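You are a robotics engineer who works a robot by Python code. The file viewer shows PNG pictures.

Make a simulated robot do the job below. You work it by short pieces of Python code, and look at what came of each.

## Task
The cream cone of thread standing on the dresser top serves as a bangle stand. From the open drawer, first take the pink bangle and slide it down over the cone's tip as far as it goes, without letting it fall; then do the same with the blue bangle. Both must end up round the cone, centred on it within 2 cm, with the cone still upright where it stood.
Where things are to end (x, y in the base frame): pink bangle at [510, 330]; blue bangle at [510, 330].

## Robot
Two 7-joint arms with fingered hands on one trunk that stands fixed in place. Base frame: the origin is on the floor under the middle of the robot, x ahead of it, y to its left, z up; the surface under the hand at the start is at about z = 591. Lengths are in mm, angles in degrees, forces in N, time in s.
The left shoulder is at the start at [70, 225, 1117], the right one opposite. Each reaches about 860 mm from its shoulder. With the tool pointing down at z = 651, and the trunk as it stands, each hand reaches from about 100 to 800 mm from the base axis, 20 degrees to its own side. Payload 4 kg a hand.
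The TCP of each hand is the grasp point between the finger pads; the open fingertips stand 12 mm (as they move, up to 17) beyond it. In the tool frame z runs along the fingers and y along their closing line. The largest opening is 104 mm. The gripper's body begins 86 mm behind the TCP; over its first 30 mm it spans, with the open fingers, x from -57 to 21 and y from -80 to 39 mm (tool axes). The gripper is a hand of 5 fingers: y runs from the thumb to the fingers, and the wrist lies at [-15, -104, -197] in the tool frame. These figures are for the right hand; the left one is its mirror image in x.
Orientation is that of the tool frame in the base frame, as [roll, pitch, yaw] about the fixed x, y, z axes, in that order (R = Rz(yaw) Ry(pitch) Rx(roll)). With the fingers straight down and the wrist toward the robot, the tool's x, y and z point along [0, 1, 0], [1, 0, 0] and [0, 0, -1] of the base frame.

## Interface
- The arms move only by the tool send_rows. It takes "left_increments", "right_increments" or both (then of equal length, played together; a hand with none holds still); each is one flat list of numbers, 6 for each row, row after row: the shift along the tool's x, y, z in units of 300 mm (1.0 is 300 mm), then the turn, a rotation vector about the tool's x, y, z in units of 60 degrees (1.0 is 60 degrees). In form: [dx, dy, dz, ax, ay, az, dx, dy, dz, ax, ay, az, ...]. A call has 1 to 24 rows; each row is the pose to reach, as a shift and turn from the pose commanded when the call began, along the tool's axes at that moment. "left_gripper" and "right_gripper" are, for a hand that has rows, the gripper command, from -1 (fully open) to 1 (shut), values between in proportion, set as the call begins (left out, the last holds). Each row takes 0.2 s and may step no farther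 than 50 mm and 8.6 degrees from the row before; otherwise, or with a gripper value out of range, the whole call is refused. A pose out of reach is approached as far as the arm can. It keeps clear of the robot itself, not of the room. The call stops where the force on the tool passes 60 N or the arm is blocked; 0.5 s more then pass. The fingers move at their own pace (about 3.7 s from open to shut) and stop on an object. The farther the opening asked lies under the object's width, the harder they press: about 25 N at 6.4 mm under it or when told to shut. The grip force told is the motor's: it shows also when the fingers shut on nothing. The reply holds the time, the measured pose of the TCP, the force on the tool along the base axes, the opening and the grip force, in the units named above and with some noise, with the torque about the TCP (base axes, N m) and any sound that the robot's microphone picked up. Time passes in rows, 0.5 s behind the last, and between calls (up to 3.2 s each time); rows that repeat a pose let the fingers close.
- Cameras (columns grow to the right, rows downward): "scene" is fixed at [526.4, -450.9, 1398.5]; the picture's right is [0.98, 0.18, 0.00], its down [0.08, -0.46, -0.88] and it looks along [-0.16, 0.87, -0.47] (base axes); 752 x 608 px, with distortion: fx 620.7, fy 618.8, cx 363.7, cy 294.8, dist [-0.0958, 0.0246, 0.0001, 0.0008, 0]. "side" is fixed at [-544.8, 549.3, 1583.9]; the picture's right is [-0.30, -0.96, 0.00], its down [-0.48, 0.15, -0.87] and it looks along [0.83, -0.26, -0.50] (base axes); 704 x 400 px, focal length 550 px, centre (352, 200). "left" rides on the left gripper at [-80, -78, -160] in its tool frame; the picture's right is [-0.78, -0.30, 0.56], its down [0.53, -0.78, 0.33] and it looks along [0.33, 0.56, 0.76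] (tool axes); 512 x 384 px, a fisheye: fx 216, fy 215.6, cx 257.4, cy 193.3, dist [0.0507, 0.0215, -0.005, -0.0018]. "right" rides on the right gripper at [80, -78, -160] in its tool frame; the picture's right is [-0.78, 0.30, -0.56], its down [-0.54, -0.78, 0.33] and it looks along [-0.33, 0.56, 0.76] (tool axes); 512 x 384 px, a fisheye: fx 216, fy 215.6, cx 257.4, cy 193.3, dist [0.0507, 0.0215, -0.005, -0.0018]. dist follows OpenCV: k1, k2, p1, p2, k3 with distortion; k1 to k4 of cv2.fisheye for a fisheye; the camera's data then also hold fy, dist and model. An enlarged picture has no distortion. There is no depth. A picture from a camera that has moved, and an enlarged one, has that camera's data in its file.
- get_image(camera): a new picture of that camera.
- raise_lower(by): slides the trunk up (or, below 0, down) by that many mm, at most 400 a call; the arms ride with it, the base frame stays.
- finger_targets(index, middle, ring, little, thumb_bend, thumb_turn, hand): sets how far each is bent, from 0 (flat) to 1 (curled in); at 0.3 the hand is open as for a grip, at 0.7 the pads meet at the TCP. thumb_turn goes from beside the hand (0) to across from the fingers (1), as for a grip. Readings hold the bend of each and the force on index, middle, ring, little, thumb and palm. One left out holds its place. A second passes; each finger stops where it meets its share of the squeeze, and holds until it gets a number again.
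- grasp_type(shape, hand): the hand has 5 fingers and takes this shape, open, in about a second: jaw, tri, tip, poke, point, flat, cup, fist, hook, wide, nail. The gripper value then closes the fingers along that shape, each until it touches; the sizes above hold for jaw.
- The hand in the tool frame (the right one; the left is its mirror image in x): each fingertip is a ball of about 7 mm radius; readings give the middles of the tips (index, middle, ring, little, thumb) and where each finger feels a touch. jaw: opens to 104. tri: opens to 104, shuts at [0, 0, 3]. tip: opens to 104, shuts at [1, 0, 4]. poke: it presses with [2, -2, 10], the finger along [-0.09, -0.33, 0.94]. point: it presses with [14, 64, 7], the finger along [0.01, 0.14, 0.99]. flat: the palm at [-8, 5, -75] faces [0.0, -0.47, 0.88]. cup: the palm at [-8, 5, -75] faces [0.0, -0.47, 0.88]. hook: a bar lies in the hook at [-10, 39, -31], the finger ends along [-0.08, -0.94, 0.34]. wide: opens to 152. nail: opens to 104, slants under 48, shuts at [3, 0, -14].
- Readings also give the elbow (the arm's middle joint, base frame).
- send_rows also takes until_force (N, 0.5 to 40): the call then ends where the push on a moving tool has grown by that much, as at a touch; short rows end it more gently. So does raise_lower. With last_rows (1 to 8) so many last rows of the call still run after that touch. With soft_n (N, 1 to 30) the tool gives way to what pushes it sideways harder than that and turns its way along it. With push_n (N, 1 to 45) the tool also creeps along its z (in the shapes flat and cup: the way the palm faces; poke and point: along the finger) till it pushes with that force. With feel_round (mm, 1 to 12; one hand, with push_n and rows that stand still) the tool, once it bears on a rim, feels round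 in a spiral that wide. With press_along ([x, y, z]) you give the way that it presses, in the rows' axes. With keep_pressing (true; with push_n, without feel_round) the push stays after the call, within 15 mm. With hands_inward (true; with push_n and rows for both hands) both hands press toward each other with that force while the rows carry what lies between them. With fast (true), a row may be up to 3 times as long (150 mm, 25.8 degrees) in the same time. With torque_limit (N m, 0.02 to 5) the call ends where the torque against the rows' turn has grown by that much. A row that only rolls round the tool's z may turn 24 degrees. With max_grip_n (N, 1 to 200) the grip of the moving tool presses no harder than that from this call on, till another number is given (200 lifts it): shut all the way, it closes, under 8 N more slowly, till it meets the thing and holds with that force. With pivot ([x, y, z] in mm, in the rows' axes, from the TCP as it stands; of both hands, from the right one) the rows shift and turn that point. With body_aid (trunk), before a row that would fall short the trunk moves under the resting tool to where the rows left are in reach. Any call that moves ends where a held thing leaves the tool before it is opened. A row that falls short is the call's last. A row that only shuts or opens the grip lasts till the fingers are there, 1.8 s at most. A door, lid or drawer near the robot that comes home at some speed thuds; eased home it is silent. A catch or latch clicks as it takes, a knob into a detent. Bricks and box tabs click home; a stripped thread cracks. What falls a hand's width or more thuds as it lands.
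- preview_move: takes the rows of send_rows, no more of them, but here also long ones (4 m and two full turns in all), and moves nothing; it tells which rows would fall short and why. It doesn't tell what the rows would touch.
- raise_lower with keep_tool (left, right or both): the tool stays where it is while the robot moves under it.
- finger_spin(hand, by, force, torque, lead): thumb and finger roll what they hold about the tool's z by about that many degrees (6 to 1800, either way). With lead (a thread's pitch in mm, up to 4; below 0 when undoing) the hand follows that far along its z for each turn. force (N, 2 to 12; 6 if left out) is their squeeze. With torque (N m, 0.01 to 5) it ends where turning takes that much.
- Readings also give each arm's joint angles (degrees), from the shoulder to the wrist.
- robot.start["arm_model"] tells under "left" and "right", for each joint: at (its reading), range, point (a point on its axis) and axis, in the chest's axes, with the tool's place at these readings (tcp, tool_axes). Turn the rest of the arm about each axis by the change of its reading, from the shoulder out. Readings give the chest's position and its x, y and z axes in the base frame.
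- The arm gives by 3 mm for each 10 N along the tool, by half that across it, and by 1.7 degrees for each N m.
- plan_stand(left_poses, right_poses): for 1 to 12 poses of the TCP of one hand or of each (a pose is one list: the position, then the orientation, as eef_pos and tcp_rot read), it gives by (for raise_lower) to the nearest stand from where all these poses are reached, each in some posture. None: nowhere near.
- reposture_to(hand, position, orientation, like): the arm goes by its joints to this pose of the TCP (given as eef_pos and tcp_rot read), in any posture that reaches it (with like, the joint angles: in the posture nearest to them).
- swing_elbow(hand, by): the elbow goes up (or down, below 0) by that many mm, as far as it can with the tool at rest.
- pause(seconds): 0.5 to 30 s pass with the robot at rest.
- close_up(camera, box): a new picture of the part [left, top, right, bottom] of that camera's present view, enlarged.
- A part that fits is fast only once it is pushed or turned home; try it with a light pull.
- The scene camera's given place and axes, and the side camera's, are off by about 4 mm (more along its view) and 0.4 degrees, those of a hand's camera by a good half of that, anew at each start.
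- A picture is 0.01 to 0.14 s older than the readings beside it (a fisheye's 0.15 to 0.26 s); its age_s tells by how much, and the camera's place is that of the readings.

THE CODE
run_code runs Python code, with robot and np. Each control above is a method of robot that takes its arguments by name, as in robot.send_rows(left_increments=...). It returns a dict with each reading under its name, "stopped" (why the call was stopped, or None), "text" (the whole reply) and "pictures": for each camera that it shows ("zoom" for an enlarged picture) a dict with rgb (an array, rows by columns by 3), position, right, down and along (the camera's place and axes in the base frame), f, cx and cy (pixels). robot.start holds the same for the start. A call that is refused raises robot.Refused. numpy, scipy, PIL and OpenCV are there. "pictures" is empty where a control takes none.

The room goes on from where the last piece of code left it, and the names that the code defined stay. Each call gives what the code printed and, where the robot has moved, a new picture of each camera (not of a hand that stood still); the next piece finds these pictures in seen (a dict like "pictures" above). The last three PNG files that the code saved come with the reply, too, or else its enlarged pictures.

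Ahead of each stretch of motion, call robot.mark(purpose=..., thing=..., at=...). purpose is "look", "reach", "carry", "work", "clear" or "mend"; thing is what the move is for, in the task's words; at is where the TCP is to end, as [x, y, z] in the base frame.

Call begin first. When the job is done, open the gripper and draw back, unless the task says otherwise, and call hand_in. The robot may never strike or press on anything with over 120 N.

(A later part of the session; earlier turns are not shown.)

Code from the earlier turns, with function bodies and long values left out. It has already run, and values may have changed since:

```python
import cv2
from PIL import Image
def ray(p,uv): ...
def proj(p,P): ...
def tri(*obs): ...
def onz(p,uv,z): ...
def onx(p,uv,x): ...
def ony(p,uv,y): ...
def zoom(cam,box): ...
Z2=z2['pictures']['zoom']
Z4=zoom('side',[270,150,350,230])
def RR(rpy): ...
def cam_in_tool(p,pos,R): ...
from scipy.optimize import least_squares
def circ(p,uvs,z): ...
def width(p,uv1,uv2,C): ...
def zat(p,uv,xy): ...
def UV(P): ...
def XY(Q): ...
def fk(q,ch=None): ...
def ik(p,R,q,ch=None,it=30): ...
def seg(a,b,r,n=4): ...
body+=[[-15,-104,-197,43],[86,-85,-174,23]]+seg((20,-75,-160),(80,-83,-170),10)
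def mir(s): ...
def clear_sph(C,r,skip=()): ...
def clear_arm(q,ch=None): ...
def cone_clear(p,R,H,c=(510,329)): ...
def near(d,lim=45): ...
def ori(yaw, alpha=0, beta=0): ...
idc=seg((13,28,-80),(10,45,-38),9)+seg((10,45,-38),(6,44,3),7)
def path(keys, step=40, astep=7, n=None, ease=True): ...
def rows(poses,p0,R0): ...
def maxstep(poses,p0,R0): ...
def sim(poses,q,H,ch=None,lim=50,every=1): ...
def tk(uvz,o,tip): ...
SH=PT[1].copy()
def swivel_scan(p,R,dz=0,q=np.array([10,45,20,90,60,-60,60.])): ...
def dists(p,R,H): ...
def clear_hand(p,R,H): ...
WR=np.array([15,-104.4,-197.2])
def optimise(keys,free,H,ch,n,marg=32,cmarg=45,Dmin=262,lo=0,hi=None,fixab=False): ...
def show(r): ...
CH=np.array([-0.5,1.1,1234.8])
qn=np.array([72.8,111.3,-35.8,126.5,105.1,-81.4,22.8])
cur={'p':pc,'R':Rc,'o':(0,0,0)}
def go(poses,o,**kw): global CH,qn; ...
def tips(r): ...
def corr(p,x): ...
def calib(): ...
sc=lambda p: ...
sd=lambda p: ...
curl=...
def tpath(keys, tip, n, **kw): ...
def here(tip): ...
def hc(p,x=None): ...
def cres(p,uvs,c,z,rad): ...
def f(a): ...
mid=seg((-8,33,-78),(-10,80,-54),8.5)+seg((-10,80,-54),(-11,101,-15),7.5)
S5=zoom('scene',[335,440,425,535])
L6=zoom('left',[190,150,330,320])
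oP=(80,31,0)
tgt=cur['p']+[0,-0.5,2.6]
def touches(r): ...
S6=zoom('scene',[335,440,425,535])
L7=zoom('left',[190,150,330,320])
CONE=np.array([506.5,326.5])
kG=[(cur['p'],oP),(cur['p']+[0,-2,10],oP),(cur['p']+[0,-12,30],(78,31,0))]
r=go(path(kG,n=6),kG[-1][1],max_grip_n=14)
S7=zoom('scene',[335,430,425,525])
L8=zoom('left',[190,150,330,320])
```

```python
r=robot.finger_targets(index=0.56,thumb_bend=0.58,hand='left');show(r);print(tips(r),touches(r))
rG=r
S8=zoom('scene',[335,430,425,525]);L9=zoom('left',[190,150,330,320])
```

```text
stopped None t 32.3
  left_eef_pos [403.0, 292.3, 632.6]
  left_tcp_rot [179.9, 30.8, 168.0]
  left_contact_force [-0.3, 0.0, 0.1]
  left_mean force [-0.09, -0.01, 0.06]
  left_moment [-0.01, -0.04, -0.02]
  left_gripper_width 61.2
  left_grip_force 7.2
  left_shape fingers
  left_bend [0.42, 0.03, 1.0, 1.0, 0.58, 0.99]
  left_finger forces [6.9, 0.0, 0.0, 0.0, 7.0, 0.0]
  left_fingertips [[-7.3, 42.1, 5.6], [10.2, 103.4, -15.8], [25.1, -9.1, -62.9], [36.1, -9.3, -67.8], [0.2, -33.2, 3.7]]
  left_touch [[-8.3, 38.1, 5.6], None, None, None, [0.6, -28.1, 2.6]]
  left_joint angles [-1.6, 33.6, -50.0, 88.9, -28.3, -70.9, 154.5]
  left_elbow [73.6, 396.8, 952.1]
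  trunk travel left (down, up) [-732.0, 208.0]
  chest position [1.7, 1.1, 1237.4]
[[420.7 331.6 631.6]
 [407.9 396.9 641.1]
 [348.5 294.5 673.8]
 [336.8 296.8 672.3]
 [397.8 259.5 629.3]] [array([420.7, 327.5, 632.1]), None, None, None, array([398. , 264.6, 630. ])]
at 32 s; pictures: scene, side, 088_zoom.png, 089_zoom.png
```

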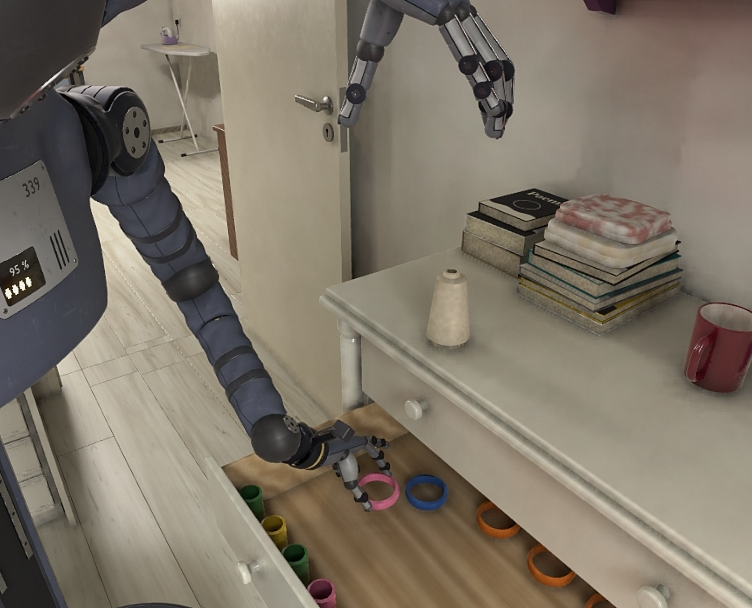

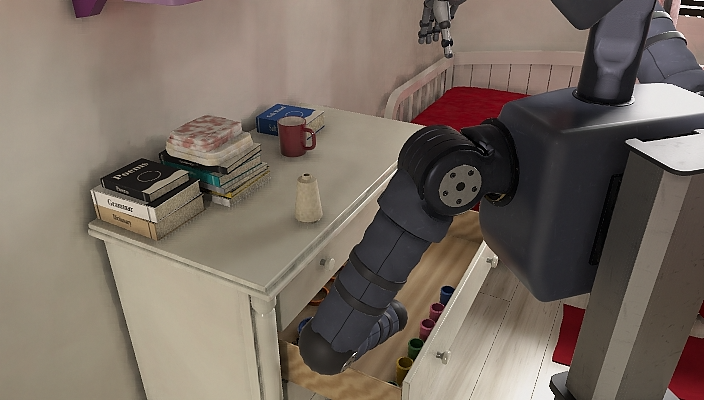

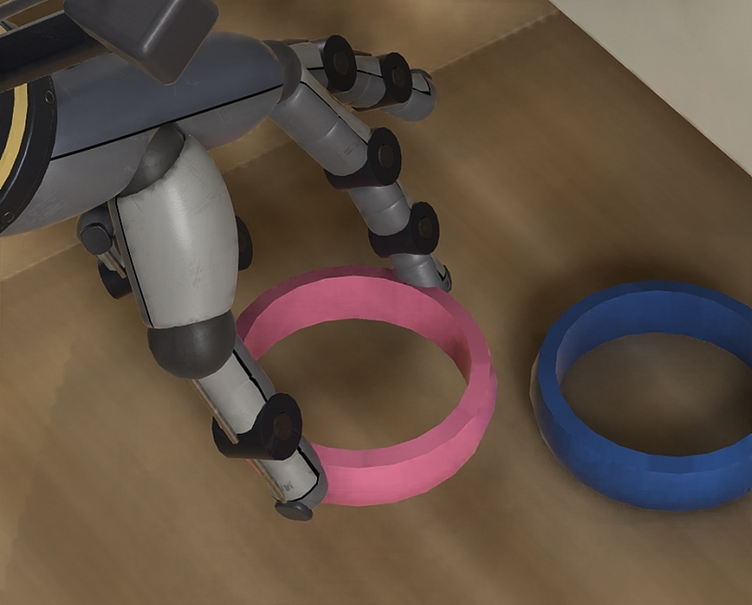

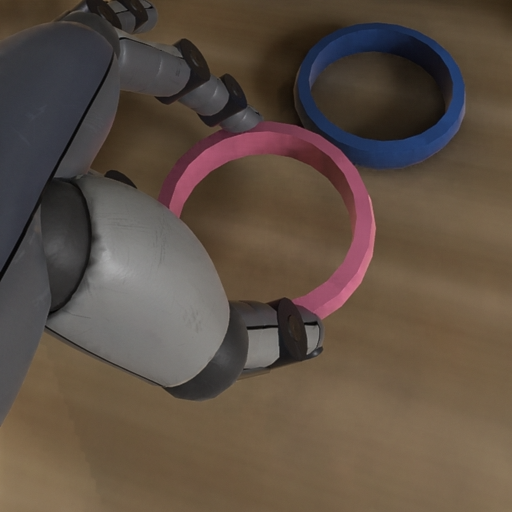

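```python
def cmask(rgb,col):
    h=cv2.cvtColor(cv2.GaussianBlur(np.ascontiguousarray(rgb),(3,3),0),cv2.COLOR_RGB2HSV).astype(int)
    if col=='pink': m=((h[...,0]>160)|(h[...,0]<3))&(h[...,1]>75)&(h[...,2]>50)
    else: m=(h[...,0]>98)&(h[...,0]<122)&(h[...,1]>95)&(h[...,2]>25)
    return cv2.morphologyEx(m.astype(np.uint8),cv2.MORPH_OPEN,np.ones((3,3),np.uint8))
def ring_sdf(X,c,n,ri,ro):
    d=X-c;h=d@n;rho=np.linalg.norm(d-h[...,None]*n,axis=-1)
    return np.maximum(np.maximum(np.abs(h)-8,ri-rho),rho-(ro-2.1*(h/8)**2))
DIM={'pink':(30.7,37.4),'blue':(31.0,37.7)}
def fit_ring(pics,col,c0,n0=(0,0),save=None):
    O=[];Dd=[];ims=[];ri,ro=DIM[col];PP=[]
    for j,p in enumerate(pics):
        m=cmask(p['rgb'],col);cs,_=cv2.findContours(m,cv2.RETR_LIST,cv2.CHAIN_APPROX_NONE)
        pts=np.concatenate([c[:,0] for c in cs if len(c)>80]);pts=pts[::max(1,len(pts)//150)]
        for uv in pts: o,d=ray(p,uv);O.append(o);Dd.append(d);PP.append((j,uv))
    O=np.array(O);Dd=np.array(Dd);ts=np.linspace(-45,45,361)
    def nn(a): n=np.array([np.tan(np.radians(a[3])),np.tan(np.radians(a[4])),1]);return n/np.linalg.norm(n)
    def f(a):
        t0=((a[:3]-O)*Dd).sum(1);X=O[:,None]+Dd[:,None]*(t0[:,None]+ts)[...,None]
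        return ring_sdf(X,a[:3],nn(a),ri,ro).min(1)
    a=np.r_[c0,n0].astype(float)
    jac=lambda a:np.array([(f(a+e*.2)-f(a-e*.2))/.4 for e in np.eye(5)]).T
    for s in (2,.7,.3): a=least_squares(f,a,jac=jac,loss='cauchy',f_scale=s).x
    e=f(a)
    if save:
        ims=[np.array(p['rgb']).copy() for p in pics]
        for (j,uv),v in zip(PP,e): cv2.circle(ims[j],tuple(int(x) for x in uv),2,(0,255,0) if abs(v)<.5 else (255,255,0),-1)
        Image.fromarray(np.hstack([cv2.resize(i,(int(i.shape[1]*450/i.shape[0]),450)) for i in ims])).save(save)
    return a[:3],nn(a),a[3:],round(float((np.abs(e)<.5).mean()),2)
def intool(r,c,n): R=RR(r['left_tcp_rot']);return R.T@(c-np.array(r['left_eef_pos'])),R.T@n
print(fit_ring([sc(S5),L6],'pink',[409,303,599]))
print(fit_ring([sc(S6),L7],'pink',[409,303,599]))
print(fit_ring([sc(S7),L8],'pink',[407,294,629]))
ft=fit_ring([sc(S8),L9],'pink',[407,295,629],save='a.png');print(ft)
cT,nT=intool(rG,*ft[:2]);print(cT,nT.round(3).tolist())
def ring_sph(c,n):
    a=np.cross(n,[0,1,0]);a/=np.linalg.norm(a);b=np.cross(n,a)
    return np.array([[*(c+33*(a*np.cos(t)+b*np.sin(t))),8] for t in np.radians(np.arange(0,360,20))])
thc=seg((6,-27,-90),(2,-36,-51),14)+seg((2,-36,-51),(0,-34,3),7)
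HHOLD=mir(body+curl+idc+mid+thc);HC=np.r_[HHOLD,ring_sph(cT,nT)]
oC=(15,31,0)
keysC=[(cur['p'],cur['o']),tk([430,-130,760],(58,31,0),cT),tk([402,-185,910],(32,31,0),cT),tk([475,-175,1040],(20,31,0),cT),tk([UV([*CONE,0])[0],UV([*CONE,0])[1],1058],oC,cT)]
Cp=path(keysC,n=24);print(maxstep(Cp,cur['p'],cur['R']))
q=sim(Cp,qn,HC,CH)
print(robot.preview_move(left_increments=rows(Cp,cur['p'],cur['R']))['text'])
q=sim(path([keysC[-1],(keysC[-1][0]-[0,0,120],oC)],n=4),q,HHOLD,CH)
```

```text
(array([408.8, 304.5, 599.1]), array([-0., -0.,  1.]), array([-1.2, -0.5]), 0.64)
(array([407.4, 302.1, 601.2]), array([-0.,  0.,  1.]), array([-0.9,  0.7]), 0.76)
(array([407.6, 292.2, 629.6]), array([-0., -0.,  1.]), array([-2.5, -0.2]), 0.67)
(array([407.1, 294.6, 629.5]), array([-0., -0.,  1.]), array([-1.1, -1.5]), 0.67)
[-1.4  3.1  4.5] [-0.5, -0.029, -0.866]
(np.float64(30.7), np.float64(4.7))
0 [484. -84. 643.] [ -2.  34. -50.  92. -29. -72. 154.]  el [ 74. 399. 956.] {'upper': 44, 'wall': 35, 'floor': 39} arm {'panel': 52} cone 
1 [472. -91. 661.] [ -3.  36. -51.  97. -29. -73. 151.]  el [ 71. 406. 960.] {'upper': 34, 'wall': 41} arm {'panel': 62} cone 
2 [460. -99. 683.] [ -3.  38. -52. 102. -28. -75. 148.]  el [ 69. 415. 966.] {'upper': 28} arm {} cone 
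3 [ 449. -107.  706.] [ -3.  39. -53. 107. -28. -77. 145.]  el [ 69. 422. 972.] {'upper': 19} arm {} cone 
4 [ 439. -115.  729.] [ -3.  41. -53. 112. -27. -78. 141.]  el [ 71. 430. 977.] {'upper': 19} arm {} cone 
5 [ 430. -124.  752.] [ -2.  43. -54. 117. -26. -79. 138.]  el [ 74. 437. 983.] {'upper': 25, 'knob': 38} arm {} cone 
6 [ 422. -132.  776.] [ -1.  44. -54. 122. -24. -80. 134.]  el [ 79. 444. 990.] {'upper': 31, 'knob': 16} arm {} cone 
7 [ 414. -141.  800.] [  1.  46. -54. 126. -21. -80. 130.]  el [ 86. 451. 996.] {'top': 48, 'upper': 36, 'knob': 10} arm {} cone 
8 [ 408. -152.  825.] [  3.  47. -55. 130. -18. -80. 125.]  el [  95.  457. 1002.] {'top': 32, 'upper': 40, 'knob': 16} arm {} cone 
9 [ 402. -162.  850.] [  6.  49. -54. 134. -14. -80. 121.]  el [ 106.  462. 1009.] {'top': 23, 'upper': 44, 'knob': 40} arm {} cone 
10 [ 399. -172.  875.] [  9.  50. -53. 137.  -9. -80. 116.]  el [ 118.  468. 1017.] {'top': 13, 'upper': 47} arm {} cone 
11 [ 399. -178.  899.] [ 12.  51. -52. 140.  -3. -80. 112.]  el [ 129.  474. 1026.] {'top': 13, 'upper': 49} arm {} cone 
12 [ 402. -182.  923.] [ 15.  53. -50. 142.   3. -80. 109.]  el [ 140.  481. 1038.] {'top': 15} arm {} cone 
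13 [ 409. -183.  951.] [ 19.  56. -47. 144.  11. -80. 107.]  el [ 149.  491. 1055.] {'top': 35} arm {} cone 
14 [ 421. -182.  979.] [ 23.  59. -43. 144.  20. -79. 104.] ERR el [ 155.  503. 1078.] {} arm {} cone 
15 [ 436. -179. 1005.] [ 27.  63. -39. 144.  29. -76. 101.] ERR el [ 156.  515. 1102.] {} arm {} cone 60
16 [ 452. -176. 1027.] [ 29.  67. -36. 143.  38. -73.  98.]  el [ 152.  526. 1126.] {} arm {} cone 56
17 [ 469. -172. 1041.] [ 30.  71. -34. 141.  44. -69.  94.]  el [ 145.  535. 1145.] {} arm {} cone 55
18 [ 487. -166. 1048.] [ 30.  75. -32. 138.  49. -64.  90.]  el [ 135.  542. 1162.] {} arm {} cone 53
19 [ 509. -158. 1053.] [ 30.  79. -31. 135.  55. -58.  85.]  el [ 123.  548. 1182.] {} arm {} cone 42
20 [ 533. -148. 1057.] [ 29.  83. -30. 130.  61. -52.  79.]  el [ 112.  552. 1201.] {} arm {} cone 26
21 [ 560. -136. 1060.] [ 28.  86. -30. 126.  68. -47.  71.]  el [ 102.  554. 1217.] {} arm {} cone 22
22 [ 579. -127. 1061.] [ 28.  88. -30. 122.  73. -45.  65.]  el [  98.  555. 1225.] {} arm {} cone 24
23 [ 588. -123. 1061.] [ 28.  88. -30. 120.  75. -44.  62.]  el [  96.  555. 1228.] {} arm {} cone 28
left hand would fall short: row 15, 16 (row 15: joint 4 at its end (1 is at the shoulder); short by 31.0 mm and 2.0 degrees; another posture of the arm reaches the last pose; with body_aid the robot looks for a place from which the rows are in reach)
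left fingertips at the last pose, as now bent (base frame): [[545.0, 332.0, 1061.0], [597.0, 373.0, 1070.0], [479.0, 379.0, 1103.0], [476.0, 390.0, 1101.0], [471.0, 319.0, 1058.0]]
0 [ 588. -123. 1031.] [ 25.  87. -32. 120.  71. -40.  64.]  el [  98.  555. 1222.] {} arm {} cone 16
1 [ 588. -123. 1001.] [ 23.  86. -35. 119.  66. -36.  65.]  el [ 100.  554. 1212.] {} arm {} cone 8
2 [ 588. -123.  971.] [ 20.  84. -37. 117.  62. -33.  66.]  el [ 103.  553. 1199.] {'top': 46} arm {} cone 4
3 [ 588. -123.  941.] [ 18.  81. -38. 115.  57. -31.  67.]  el [ 106.  550. 1184.] {'top': 16, 'upper': 37} arm {} cone 1
at 32 s; pictures: scene, side, a.png
```

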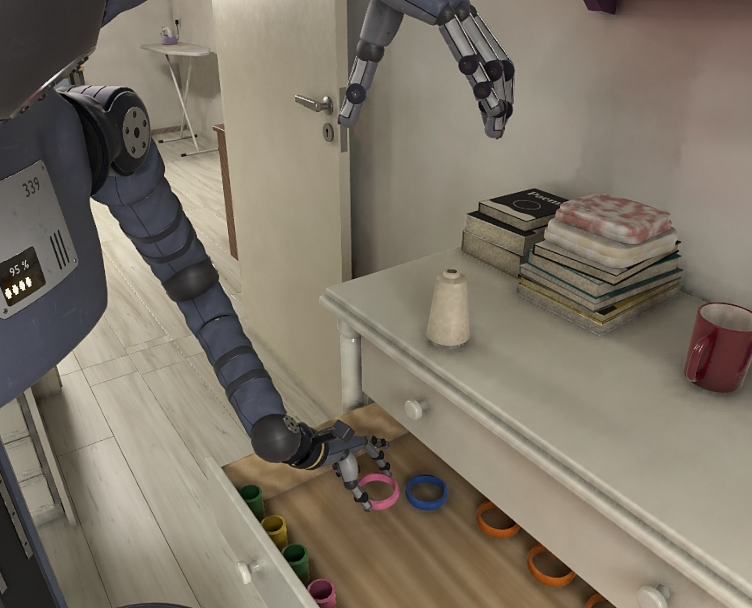

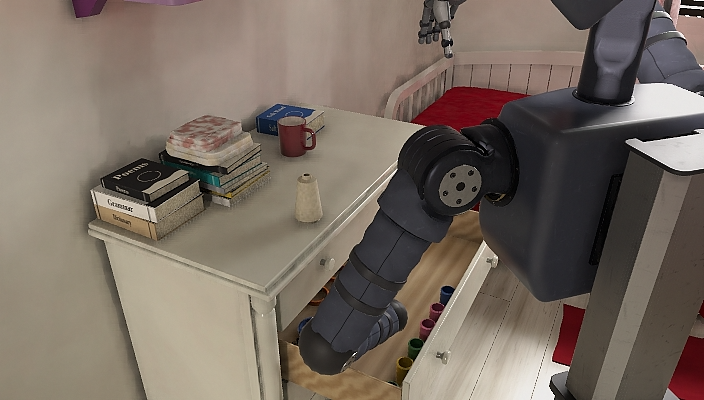

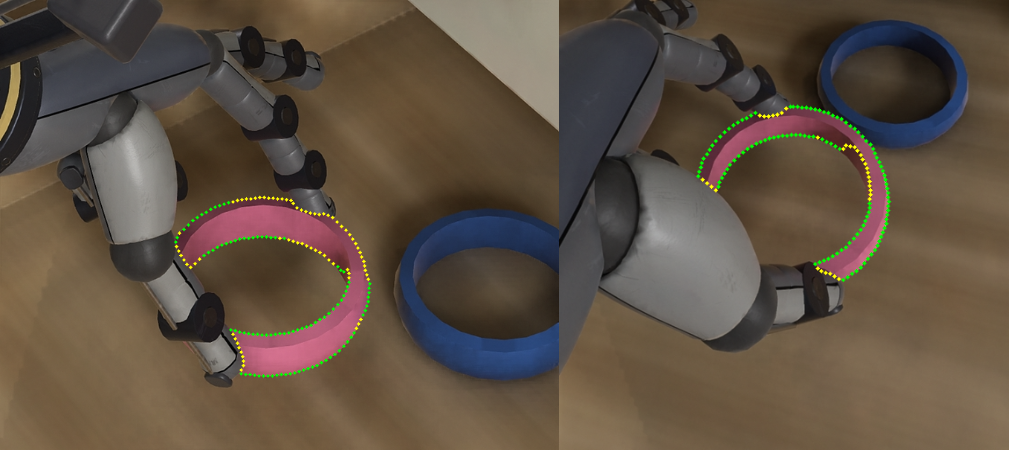

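```python
def cone_clear(p,R,H,c=None):
    c=CONE if c is None else c
    C=H[:,:3]@R.T+p; rr=np.linalg.norm(C[:,:2]-np.array(c),axis=1)
    prof=np.array([(31.5+(20.8-31.5)*t,926+94*t) for t in np.linspace(0,1,48)]+[(x,1020) for x in(18,15,12)]+[(x,1031) for x in(11,8,4,0)])
    d=np.hypot(rr[:,None]-prof[:,0],C[:,2][:,None]-prof[:,1]).min(1)
    inside=(C[:,2]<1020)&(C[:,2]>911)&(rr<31.5-(C[:,2]-926)*.114)
    return np.where(inside,-d,d)-H[:,3]
cu=UV([*CONE,0])
for k1,k2,k3 in [(([412,-135,745],60),([385,-215,905],33),([470,-200,1045],20)),(([412,-140,745],56),([390,-222,905],24),([475,-205,1045],15)),(([410,-135,745],64),([380,-212,905],40),([465,-195,1045],26))]:
    keysC=[(cur['p'],cur['o'])]+[tk(k[0],(k[1],31,0),cT) for k in(k1,k2,k3)]+[tk([cu[0],cu[1],1058],oC,cT)]
    Cp=path(keysC,n=24)
    print(maxstep(Cp,cur['p'],cur['R']),{k:round(min(dists(p,R,HC)[k] for p,R in Cp)) for k in('top','upper','knob','panel','wall')},round(min(np.linalg.norm(p+R@WR-SH-CH) for p,R in Cp)),round(min(cone_clear(p,R,HC).min() for p,R in Cp)),robot.preview_move(left_increments=rows(Cp,cur['p'],cur['R']))['text'][:100])
    sim(Cp,qn,HC,CH,every=3)
```

```text
(np.float64(33.9), np.float64(4.8)) {'top': 29, 'upper': 35, 'knob': 32, 'panel': 55, 'wall': 35} 246 18 every row is in reach
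left fingertips at the last pose, as now bent (base frame): [[545.0, 332.0, 10
0 [481. -84. 642.] [ -2.  34. -51.  92. -29. -72. 154.]  el [ 73. 398. 955.] {'upper': 46, 'wall': 35, 'floor': 39} arm {'panel': 50} cone 
3 [ 432. -112.  703.] [ -4.  37. -54. 107. -30. -78. 145.]  el [ 66. 412. 964.] {'upper': 35} arm {} cone 
6 [ 398. -144.  773.] [ -1.  40. -56. 121. -27. -82. 133.]  el [ 78. 425. 974.] {'knob': 32} arm {} cone 
9 [ 380. -188.  849.] [  7.  41. -56. 132. -16. -84. 118.]  el [116. 432. 982.] {'top': 42} arm {} cone 
12 [ 388. -213.  927.] [ 18.  44. -51. 139.   2. -86. 106.]  el [ 161.  444. 1006.] {'top': 29} arm {} cone 
15 [ 431. -208. 1015.] [ 29.  53. -38. 142.  29. -84.  97.]  el [ 187.  483. 1065.] {} arm {} cone 
18 [ 486. -187. 1052.] [ 31.  65. -28. 136.  48. -72.  86.]  el [ 161.  522. 1121.] {} arm {} cone 59
21 [ 560. -142. 1060.] [ 22.  82. -21. 125.  67. -52.  70.]  el [ 109.  552. 1194.] {} arm {} cone 18
23 [ 588. -123. 1061.] [ 19.  88. -21. 120.  75. -44.  62.]  el [  96.  555. 1224.] {} arm {} cone 26
(np.float64(34.0), np.float64(5.9)) {'top': 25, 'upper': 33, 'knob': 28, 'panel': 55, 'wall': 36} 261 18 every row is in reach
left fingertips at the last pose, as now bent (base frame): [[545.0, 332.0, 10
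0 [481. -85. 642.] [ -2.  34. -51.  92. -29. -72. 154.]  el [ 73. 398. 955.] {'upper': 46, 'wall': 36, 'floor': 39} arm {'panel': 50} cone 
3 [ 432. -116.  702.] [ -3.  38. -54. 107. -29. -76. 144.]  el [ 68. 416. 967.] {'upper': 33} arm {} cone 
6 [ 399. -149.  771.] [  0.  42. -57. 121. -25. -78. 131.]  el [ 82. 435. 982.] {'knob': 28} arm {} cone 
9 [ 384. -193.  847.] [ 10.  46. -57. 132. -11. -76. 115.]  el [ 124.  453. 1003.] {'top': 38} arm {} cone 
12 [ 393. -220.  924.] [ 22.  50. -53. 137.   9. -76. 103.]  el [ 168.  467. 1033.] {'top': 25} arm {} cone 
15 [ 435. -215. 1012.] [ 35.  59. -43. 139.  35. -74.  93.]  el [ 187.  501. 1096.] {} arm {} cone 
18 [ 490. -192. 1052.] [ 38.  69. -37. 134.  52. -65.  84.]  el [ 162.  530. 1146.] {} arm {} cone 54
21 [ 561. -144. 1060.] [ 33.  84. -33. 125.  68. -49.  70.]  el [ 111.  553. 1207.] {} arm {} cone 18
23 [ 588. -123. 1061.] [ 31.  88. -33. 120.  75. -43.  62.]  el [  96.  555. 1229.] {} arm {} cone 26
(np.float64(34.0), np.float64(4.2)) {'top': 34, 'upper': 39, 'knob': 38, 'panel': 54, 'wall': 35} 234 18 left hand would fall short: row 15, 16 (row 15: joint 4 at its end (1 is at the shoulder); short by 
0 [481. -84. 642.] [ -2.  34. -51.  91. -29. -72. 154.]  el [ 73. 397. 954.] {'upper': 46, 'wall': 35, 'floor': 39} arm {'panel': 49} cone 
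3 [ 431. -112.  702.] [ -4.  36. -53. 107. -30. -80. 146.]  el [ 66. 405. 959.] {'upper': 39} arm {} cone 
6 [ 396. -144.  772.] [ -1.  37. -56. 120. -28. -87. 135.]  el [ 76. 411. 963.] {'knob': 38} arm {} cone 
9 [ 376. -187.  850.] [  6.  37. -56. 132. -21. -91. 120.]  el [112. 410. 966.] {'top': 47} arm {} cone 
12 [ 382. -211.  928.] [ 16.  38. -51. 140.  -5. -95. 108.]  el [157. 418. 982.] {'top': 34} arm {} cone 
15 [ 426. -203. 1016.] [ 26.  46. -36. 144.  22. -95.  98.] ERR el [ 190.  455. 1031.] {} arm {} cone 
18 [ 483. -182. 1052.] [ 25.  59. -21. 139.  43. -81.  87.]  el [ 163.  505. 1085.] {} arm {} cone 
21 [ 559. -141. 1060.] [ 12.  75.  -7. 126.  64. -59.  68.]  el [ 109.  544. 1156.] {} arm {} cone 18
23 [ 588. -123. 1061.] [  5.  80.  -2. 120.  73. -52.  59.]  el [  97.  551. 1181.] {} arm {} cone 26
at 32 s; pictures: scene, side
```

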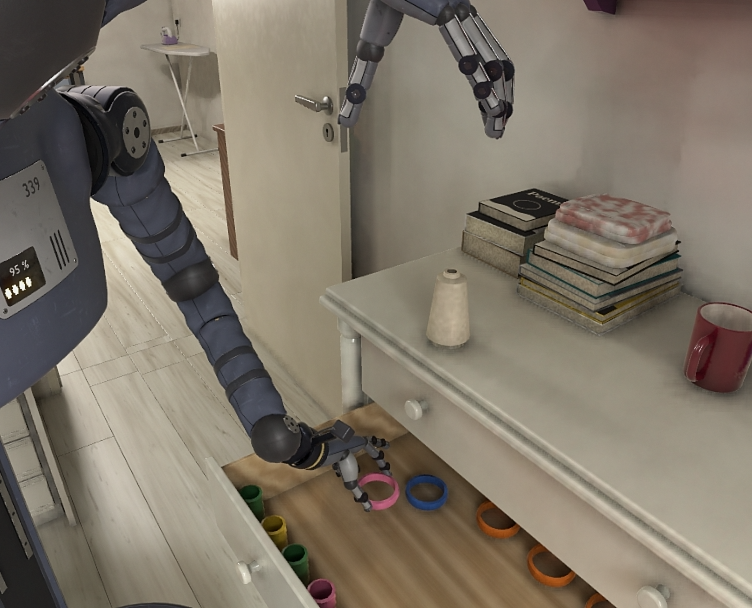

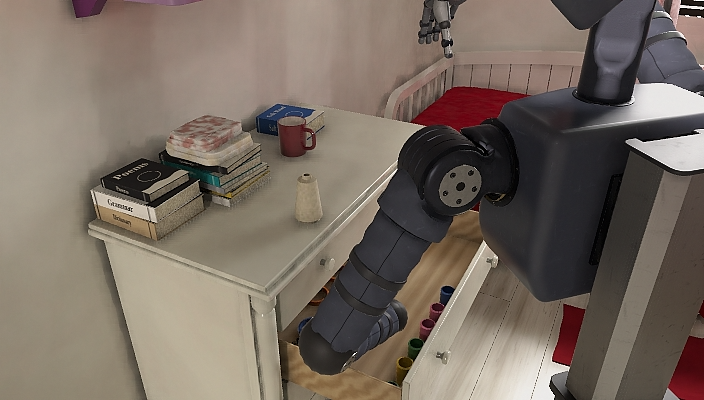

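```python
via=[([412,-138,745],58),([386,-218,905],29),([472,-198,1050],18)]
keysC=[(cur['p'],cur['o'])]+[tk(k[0],(k[1],31,0),cT) for k in via]+[tk([cu[0],cu[1],1060],oC,cT)]
Cp=path(keysC,n=24)
robot.mark(purpose='carry',thing='pink bangle',at=[float(x) for x in (keysC[-1][0]-[0,0,115]).round()])
r=go(Cp,oC);rH=r
S9=zoom('scene',[390,200,520,360]);L10=zoom('left',[190,150,330,320]);D4=zoom('side',[260,110,360,230])
```

```text
stopped None t 37.6
  left_eef_pos [503.3, 330.1, 1063.6]
  left_tcp_rot [180.0, 31.2, 105.0]
  left_contact_force [0.7, -0.5, -0.3]
  left_moment [-0.02, 0.01, 0.02]
  left_gripper_width 60.8
  left_grip_force 7.1
  left_shape fingers
  left_bend [0.42, 0.03, 1.0, 1.0, 0.58, 0.98]
  left_finger forces [6.9, 0.0, 0.0, 0.0, 6.9, 0.1]
  left_fingertips [[-7.3, 42.1, 5.6], [10.2, 103.4, -15.8], [25.1, -9.1, -62.9], [36.1, -9.3, -67.8], [-1.6, -33.0, 3.7]]
  left_touch [[-7.9, 38.0, 4.5], None, None, None, [-0.9, -28.4, 2.0]]
  left_joint angles [23.9, 87.8, -25.0, 119.6, 76.4, -44.2, 60.8]
  left_elbow [98.9, 551.5, 1224.1]
  left joints allow a turn about the tool's z of [20.0, -130.0]
  trunk travel left (down, up) [-732.0, 208.0]
  chest position [0.4, -0.9, 1237.9]
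  aim [ 502.6  329.1 1063.1] err [0.7 1.  0.5] [-0.2 -0.1  0. ]
at 38 s; pictures: scene, left, side, 099_zoom.png, 100_zoom.png, 101_zoom.png
```

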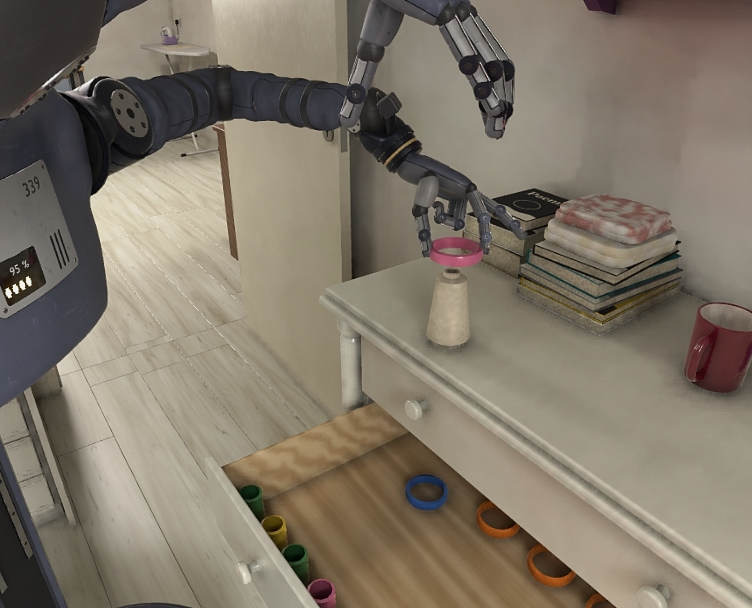

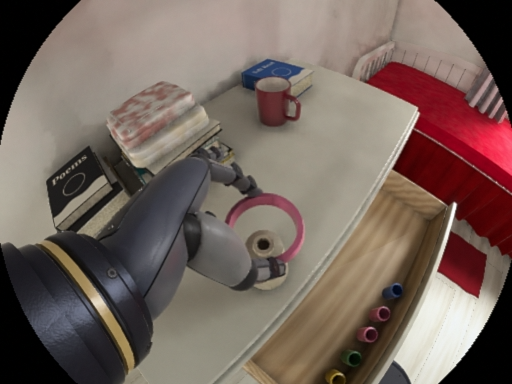

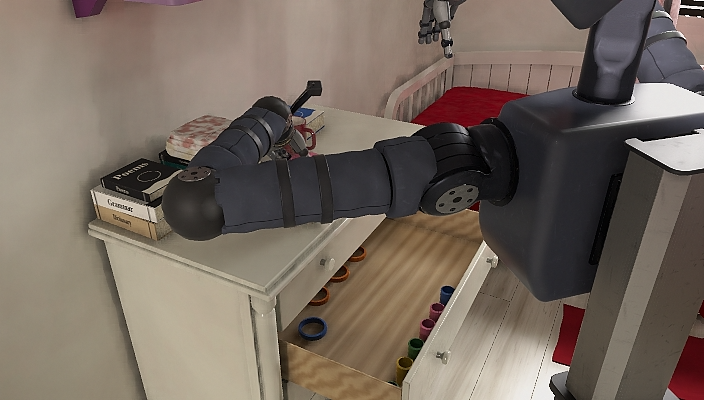

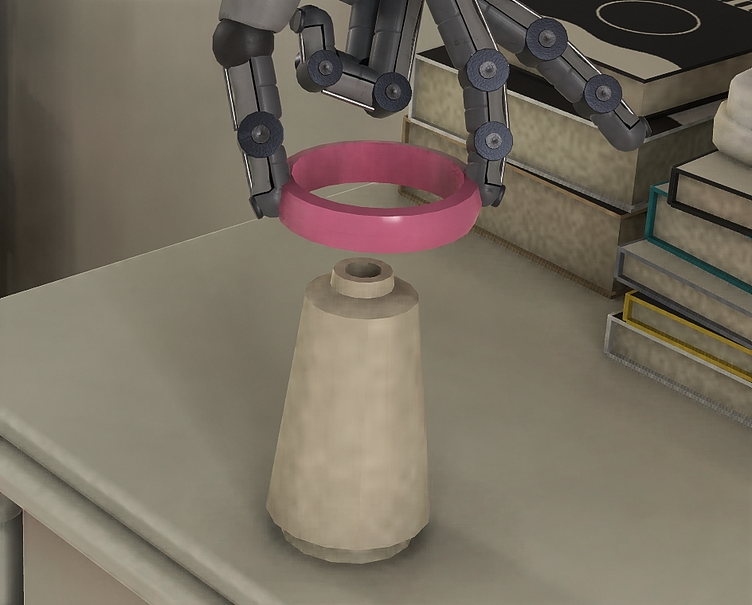

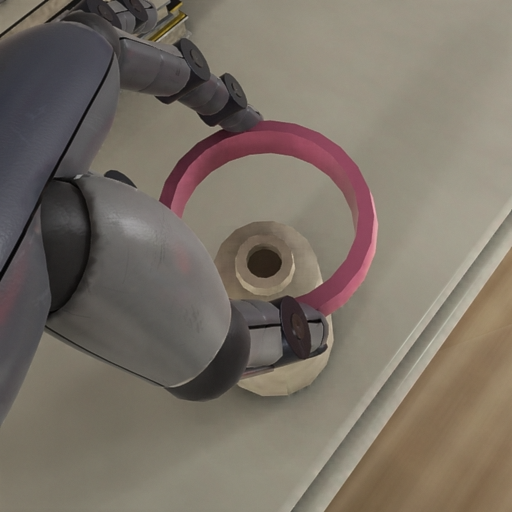

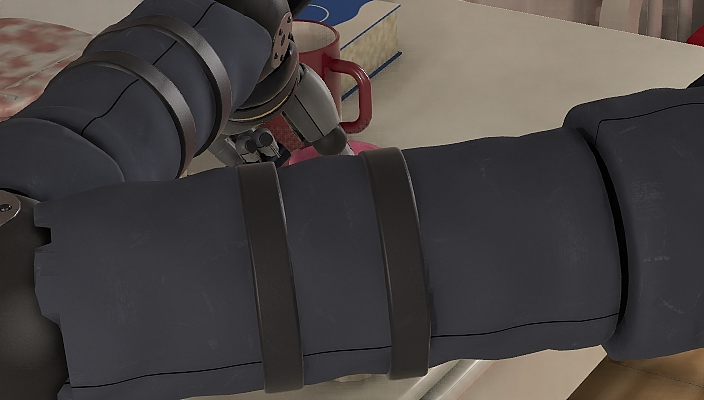

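```python
ft=fit_ring([sc(S9),L10],'pink',[507,327,1060],save='a.png');print(ft,intool(rH,*ft[:2]))
print('tip',tri((sc(S9),(363,269)),(L10,(265,262))))
print('tip scene/side',tri((sc(Z2),(385,106.5)),(sd(Z4),(336,124.5))))
print('expected ring',np.array(rH['left_eef_pos'])+RR(rH['left_tcp_rot'])@cT)
for c in [(506,327)]:
    print(zat(sc(Z2),(383,142),c),zat(sc(Z2),(364,430),c),zat(sc(Z2),(362,452),c))
```

```text
(array([ 509.9,  327.6, 1060.2]), array([-0.,  0.,  1.]), array([-2.1,  1.9]), 0.63) (array([-1.8,  5.7,  5.1]), array([-0.5, -0. , -0.9]))
tip (array([ 506.4,  328.6, 1029.6]), [0.4, 0.4])
tip scene/side (array([ 506.3,  326.7, 1030.2]), [0.0, 0.0])
expected ring [ 507.2  327.5 1060.5]
[ 506.4  327.  1019.1] [506.2 327.  925.4] [506.  327.  917.9]
at 38 s; pictures: a.png
```

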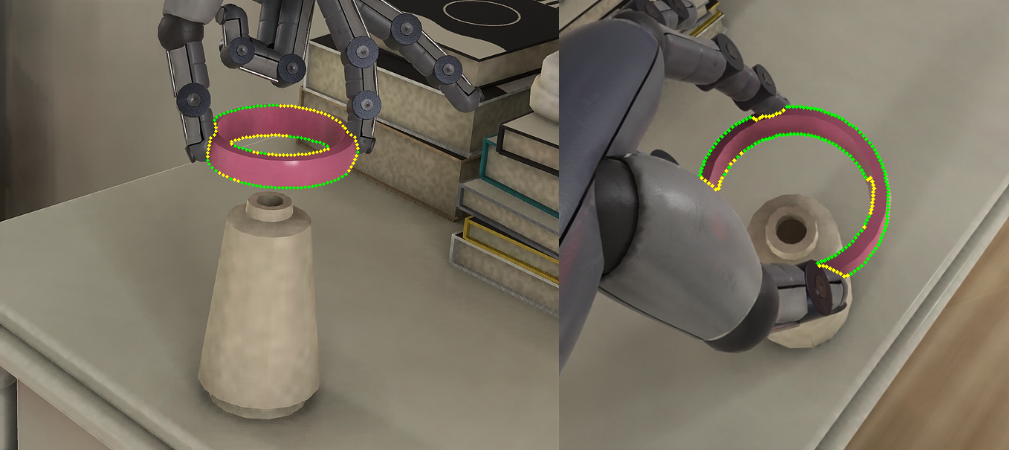

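```python
cT=np.array([-1.8,5.7,5.1])
c_now=cur['p']+cur['R']@cT
oC=(15,30.5,-1)
c_t=c_now+[-3.4,0.2,0]
kI=[(UV(c_now),cur['o']),(UV([c_t[0],c_t[1],1035]),oC),(UV([c_t[0],c_t[1],977]),oC)]
I=tpath(kI,cT,11)
print([round(cone_clear(p,R,HHOLD).min(),1) for p,R in I])
r=go(I,oC);rI=r
S10=zoom('scene',[400,235,510,360]);L11=zoom('left',[190,150,330,320])
ft=fit_ring([sc(S10),L11],'pink',[507,327,977]);print(ft,intool(r,*ft[:2]))
```

```text
[np.float64(30.2), np.float64(26.7), np.float64(21.5), np.float64(14.9), np.float64(10.7), np.float64(9.4), np.float64(8.4), np.float64(7.4), np.float64(6.4), np.float64(5.7), np.float64(5.4)]
stopped None t 40.2
  left_eef_pos [498.6, 330.5, 982.0]
  left_tcp_rot [-178.9, 30.8, 105.0]
  left_contact_force [-0.4, 0.4, -0.8]
  left_moment [0.02, 0.02, -0.03]
  left_gripper_width 60.8
  left_grip_force 7.3
  left_shape fingers
  left_bend [0.42, 0.03, 1.0, 1.0, 0.58, 0.98]
  left_finger forces [6.9, 0.1, 0.0, 0.0, 7.0, 0.0]
  left_fingertips [[-7.3, 42.1, 5.6], [10.2, 103.4, -15.8], [25.1, -9.1, -62.9], [36.1, -9.3, -67.8], [-1.6, -33.0, 3.7]]
  left_touch [[-8.3, 38.3, 4.7], None, None, None, [-1.2, -28.0, 2.2]]
  left_joint angles [16.9, 84.1, -30.6, 117.0, 66.3, -35.8, 62.5]
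  left_elbow [98.2, 551.2, 1202.3]
  left joints allow a turn about the tool's z of [10.0, -130.0]
  trunk travel left (down, up) [-732.0, 208.0]
  chest position [0.5, -0.9, 1237.9]
  aim [499.3 329.4 980.6] err [-0.7  1.1  1.4] [-0.3  0.  -0.1]
(array([504.7, 328.8, 976.7]), array([0., 0., 1.]), array([0.9, 2.4]), 0.61) (array([-0.1,  5.6,  6.1]), array([-0.5,  0. , -0.9]))
at 40 s; pictures: scene, left, side, 105_zoom.png, 106_zoom.png
```

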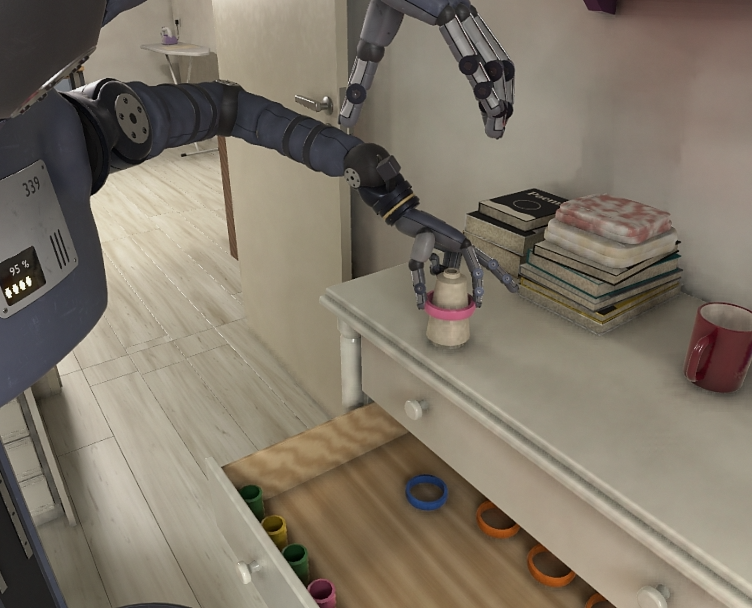

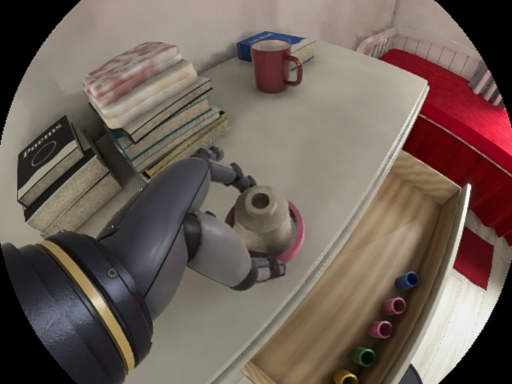

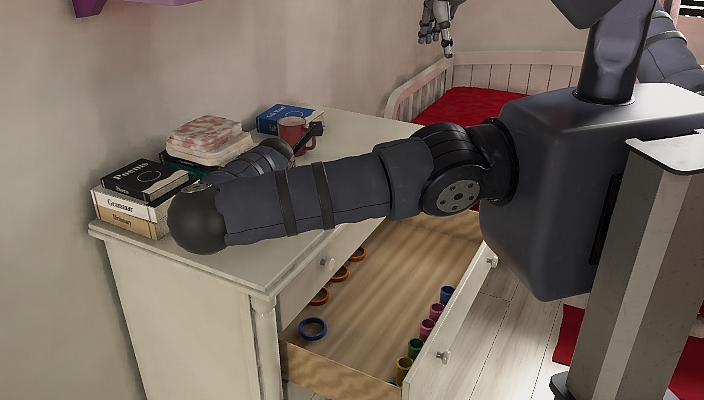

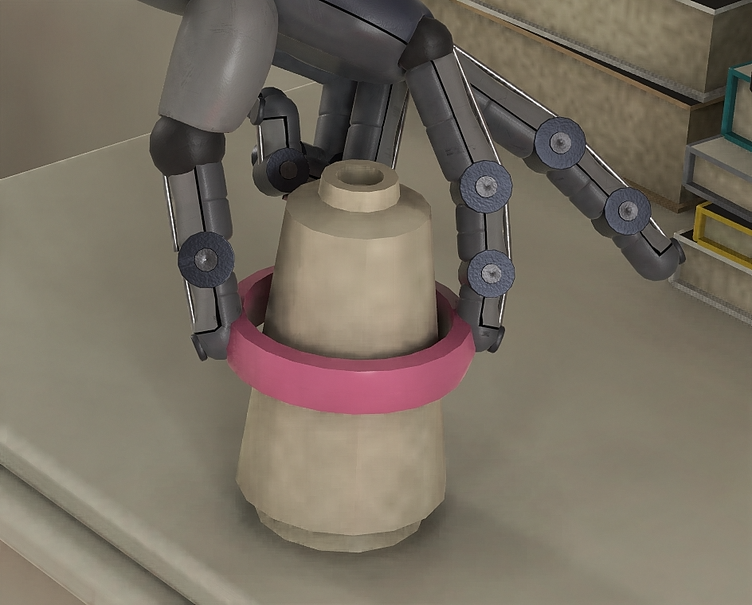

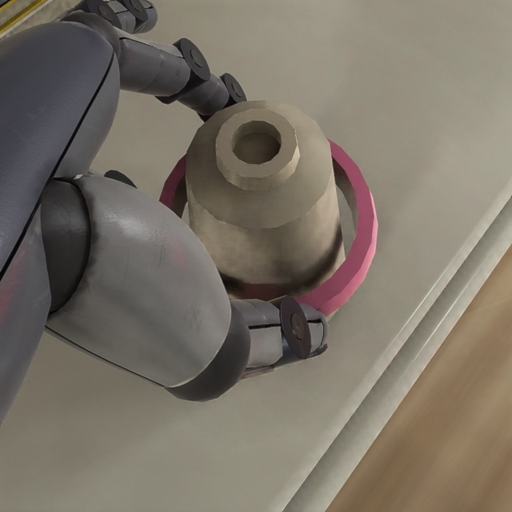

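```python
print('tip',tri((sc(S10),(359,175)),(L11,(257,142))),onz(L11,(257,142),1030))
print('ring by hand',np.array(rI['left_eef_pos'])+RR(rI['left_tcp_rot'])@cT)
print('scene ring edges',zat(sc(S10),(351,345),(506,328)),'cone edges',zat(sc(S10),((263+439)/2,345),(506,328)))
print(fit_ring([L11],'pink',[506,328,977],n0=(-1,2)))
```

```text
tip (array([ 505.2,  327.8, 1029.2]), [0.7, 0.7]) [ 503.9  327.6 1030. ]
ring by hand [505.1 327.9 978.4]
scene ring edges [506.6 328.  973.7] cone edges [506.6 328.  973.7]
(array([509.1, 326.8, 966. ]), array([-0.1,  0.1,  1. ]), array([-3.1,  4.1]), 0.53)
at 40 s; pictures: none, as the robot has not moved
```

```python
p0=cur['p'].copy()
J=[(p0+[0.5*min(1,i/4),0,-3.4*i],cur['R']) for i in range(1,16)]
r=go(J,oC,until_force=2.0);rJ=r
print(r['text'][:200]);print('ring by hand',np.array(r['left_eef_pos'])+RR(r['left_tcp_rot'])@cT)
S11=zoom('scene',[400,245,510,370]);L12=zoom('left',[190,130,330,300])
print('tip was',proj(sc(S11),[506.3,327,1030]))
```

```text
stopped stopped in row 9 (left hand): the force on the tool changed by as much as was asked; the commanded pose now lies on the row's line, as far along as the tool got t 42.4
  left_eef_pos [498.4, 329.8, 956.5]
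  left_tcp_rot [-178.9, 30.8, 105.0]
  left_contact_force [0.0, 0.5, 0.4]
  left_moment [-0.03, 0.01, 0.01]
  left_gripper_width 60.8
  left_grip_force 7.0
  left_shape fingers
  left_bend [0.42, 0.03, 1.0, 1.0, 0.58, 0.98]
  left_finger forces [7.0, 0.0, 0.0, 0.0, 6.6, 0.0]
  left_fingertips [[-7.3, 42.1, 5.6], [10.2, 103.4, -15.8], [25.1, -9.1, -62.9], [36.1, -9.3, -67.8], [-2.2, -33.6, 3.6]]
  left_touch [[-8.7, 37.7, 5.1], None, None, None, [-0.3, -28.4, 1.4]]
  left_joint angles [15.1, 82.2, -31.9, 115.7, 62.8, -33.8, 63.3]
  left_elbow [99.2, 553.1, 1188.1]
  left joints allow a turn about the tool's z of [10.0, -130.0]
  trunk travel left (down, up) [-732.0, 208.0]
  chest position [0.3, -0.9, 1237.8]
  stopped in row 9 (left hand) the force on the tool changed by as much as was asked; the commanded pose now lies on the row's line, as far along as the tool got
  aim [499.8 329.4 929.6] err [-1.4  0.4 26.9] [-0.3  0.  -0.1]
time_s: 42.4
left_eef_pos: [498.4, 329.8, 956.5]
left_tcp_rot: [-178.9, 30.8, 105.0]
left_contact_force: [0.0, 0.5, 0.4]
left_moment: [-0.03, 0.01, 0.01]
left_gripper_width: 60.8
left_grip_force: 7.0

ring by hand [504.9 327.2 952.9]
tip was [[360.7 126.6]]
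at 42 s; pictures: scene, left, side, 110_zoom.png, 111_zoom.png
```

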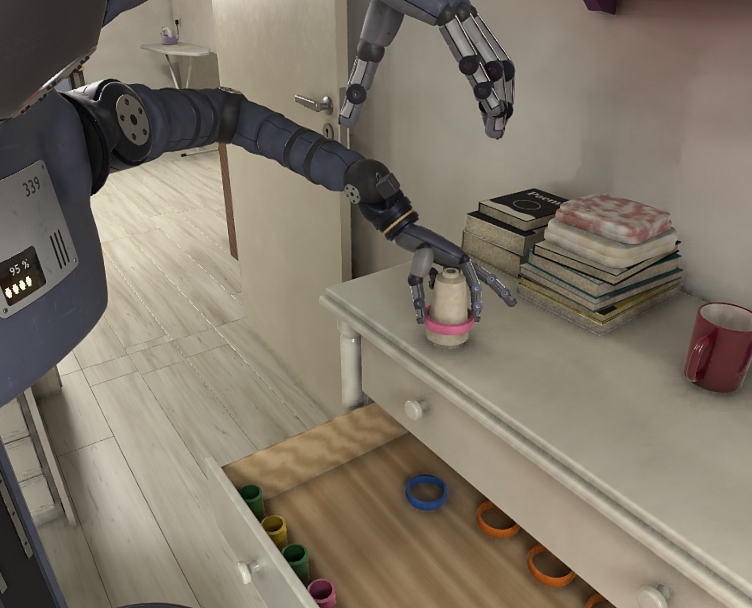

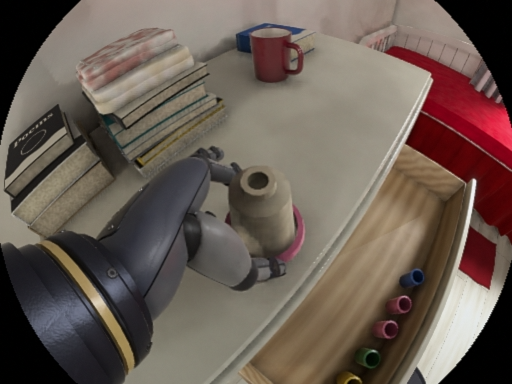

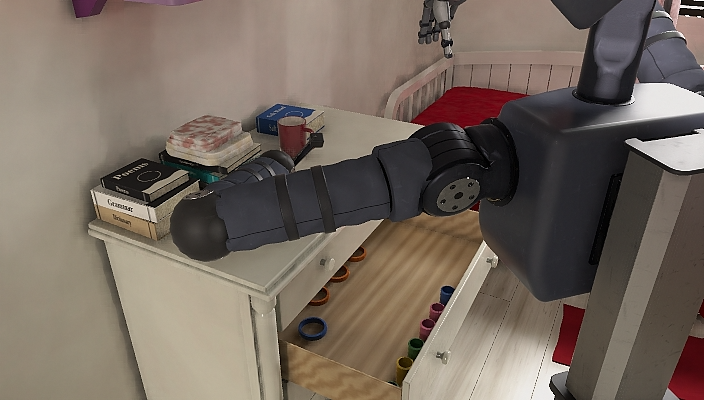

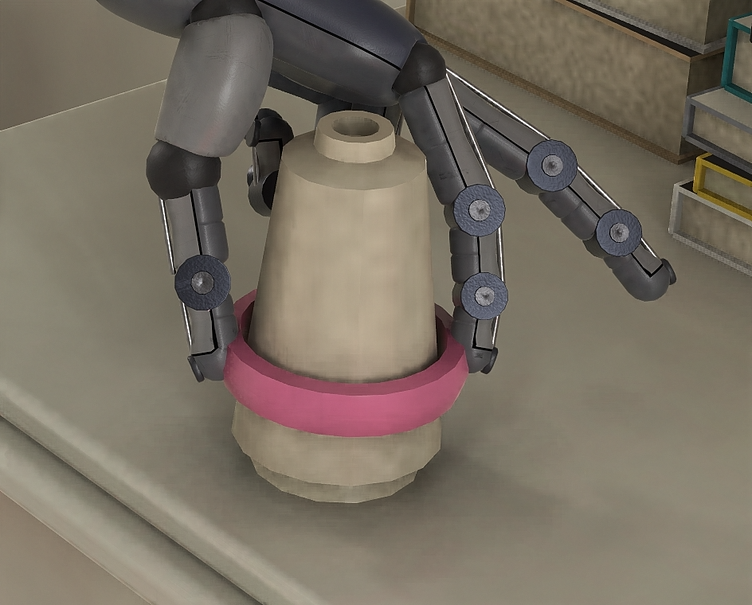

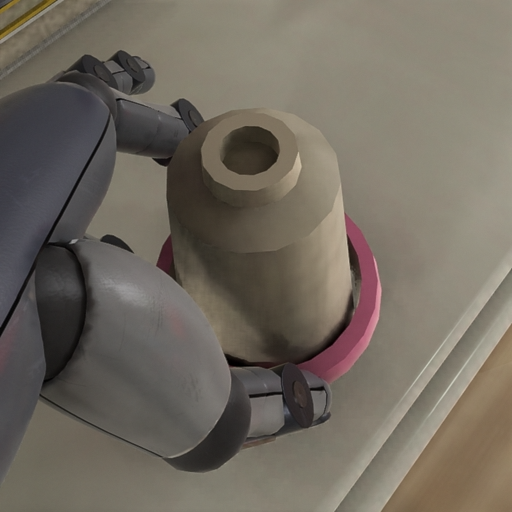

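```python
print('tip in earlier picture',proj(sc(S10),[506.3,327,1030]))
cur['p']=np.array([499.8,329.4,956.3]);p0=cur['p'].copy()
J=[(p0+[0,0,-2.0*i],cur['R']) for i in range(1,11)]
r=go(J,oC,until_force=4.0);rK=r
print('ring by hand',np.array(r['left_eef_pos'])+RR(r['left_tcp_rot'])@cT)
S12=zoom('scene',[400,245,510,370]);L13=zoom('left',[190,130,330,300])
```

```text
tip in earlier picture [[360.7 175.3]]
stopped stopped in row 4 (left hand): the force on the tool changed by as much as was asked; the commanded pose now lies on the row's line, as far along as the tool got t 43.7
  left_eef_pos [498.0, 329.7, 957.4]
  left_tcp_rot [-179.0, 30.8, 104.9]
  left_contact_force [0.8, -0.3, 1.2]
  left_moment [0.04, -0.01, 0.01]
  left_gripper_width 60.8
  left_grip_force 7.0
  left_shape fingers
  left_bend [0.42, 0.03, 1.0, 1.0, 0.58, 0.98]
  left_finger forces [7.0, 0.1, 0.0, 0.0, 6.5, 0.1]
  left_fingertips [[-7.3, 42.1, 5.6], [10.2, 103.4, -15.8], [25.1, -9.1, -62.9], [36.1, -9.3, -67.8], [-2.2, -33.6, 3.6]]
  left_touch [[-7.6, 37.6, 5.4], None, None, None, [-1.3, -27.7, 4.3]]
  left_joint angles [14.9, 82.1, -31.9, 115.7, 62.5, -33.7, 63.4]
  left_elbow [97.7, 550.0, 1186.6]
  left joints allow a turn about the tool's z of [10.0, -130.0]
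  trunk travel left (down, up) [-732.0, 208.0]
  chest position [0.0, -1.1, 1237.8]
  stopped in row 4 (left hand) the force on the tool changed by as much as was asked; the commanded pose now lies on the row's line, as far along as the tool got
  aim [499.8 329.4 936.3] err [-1.8  0.3 21.1] [-0.3 -0.1 -0.1]
ring by hand [504.5 327.1 953.9]
at 44 s; pictures: scene, side, 115_zoom.png, 116_zoom.png
```

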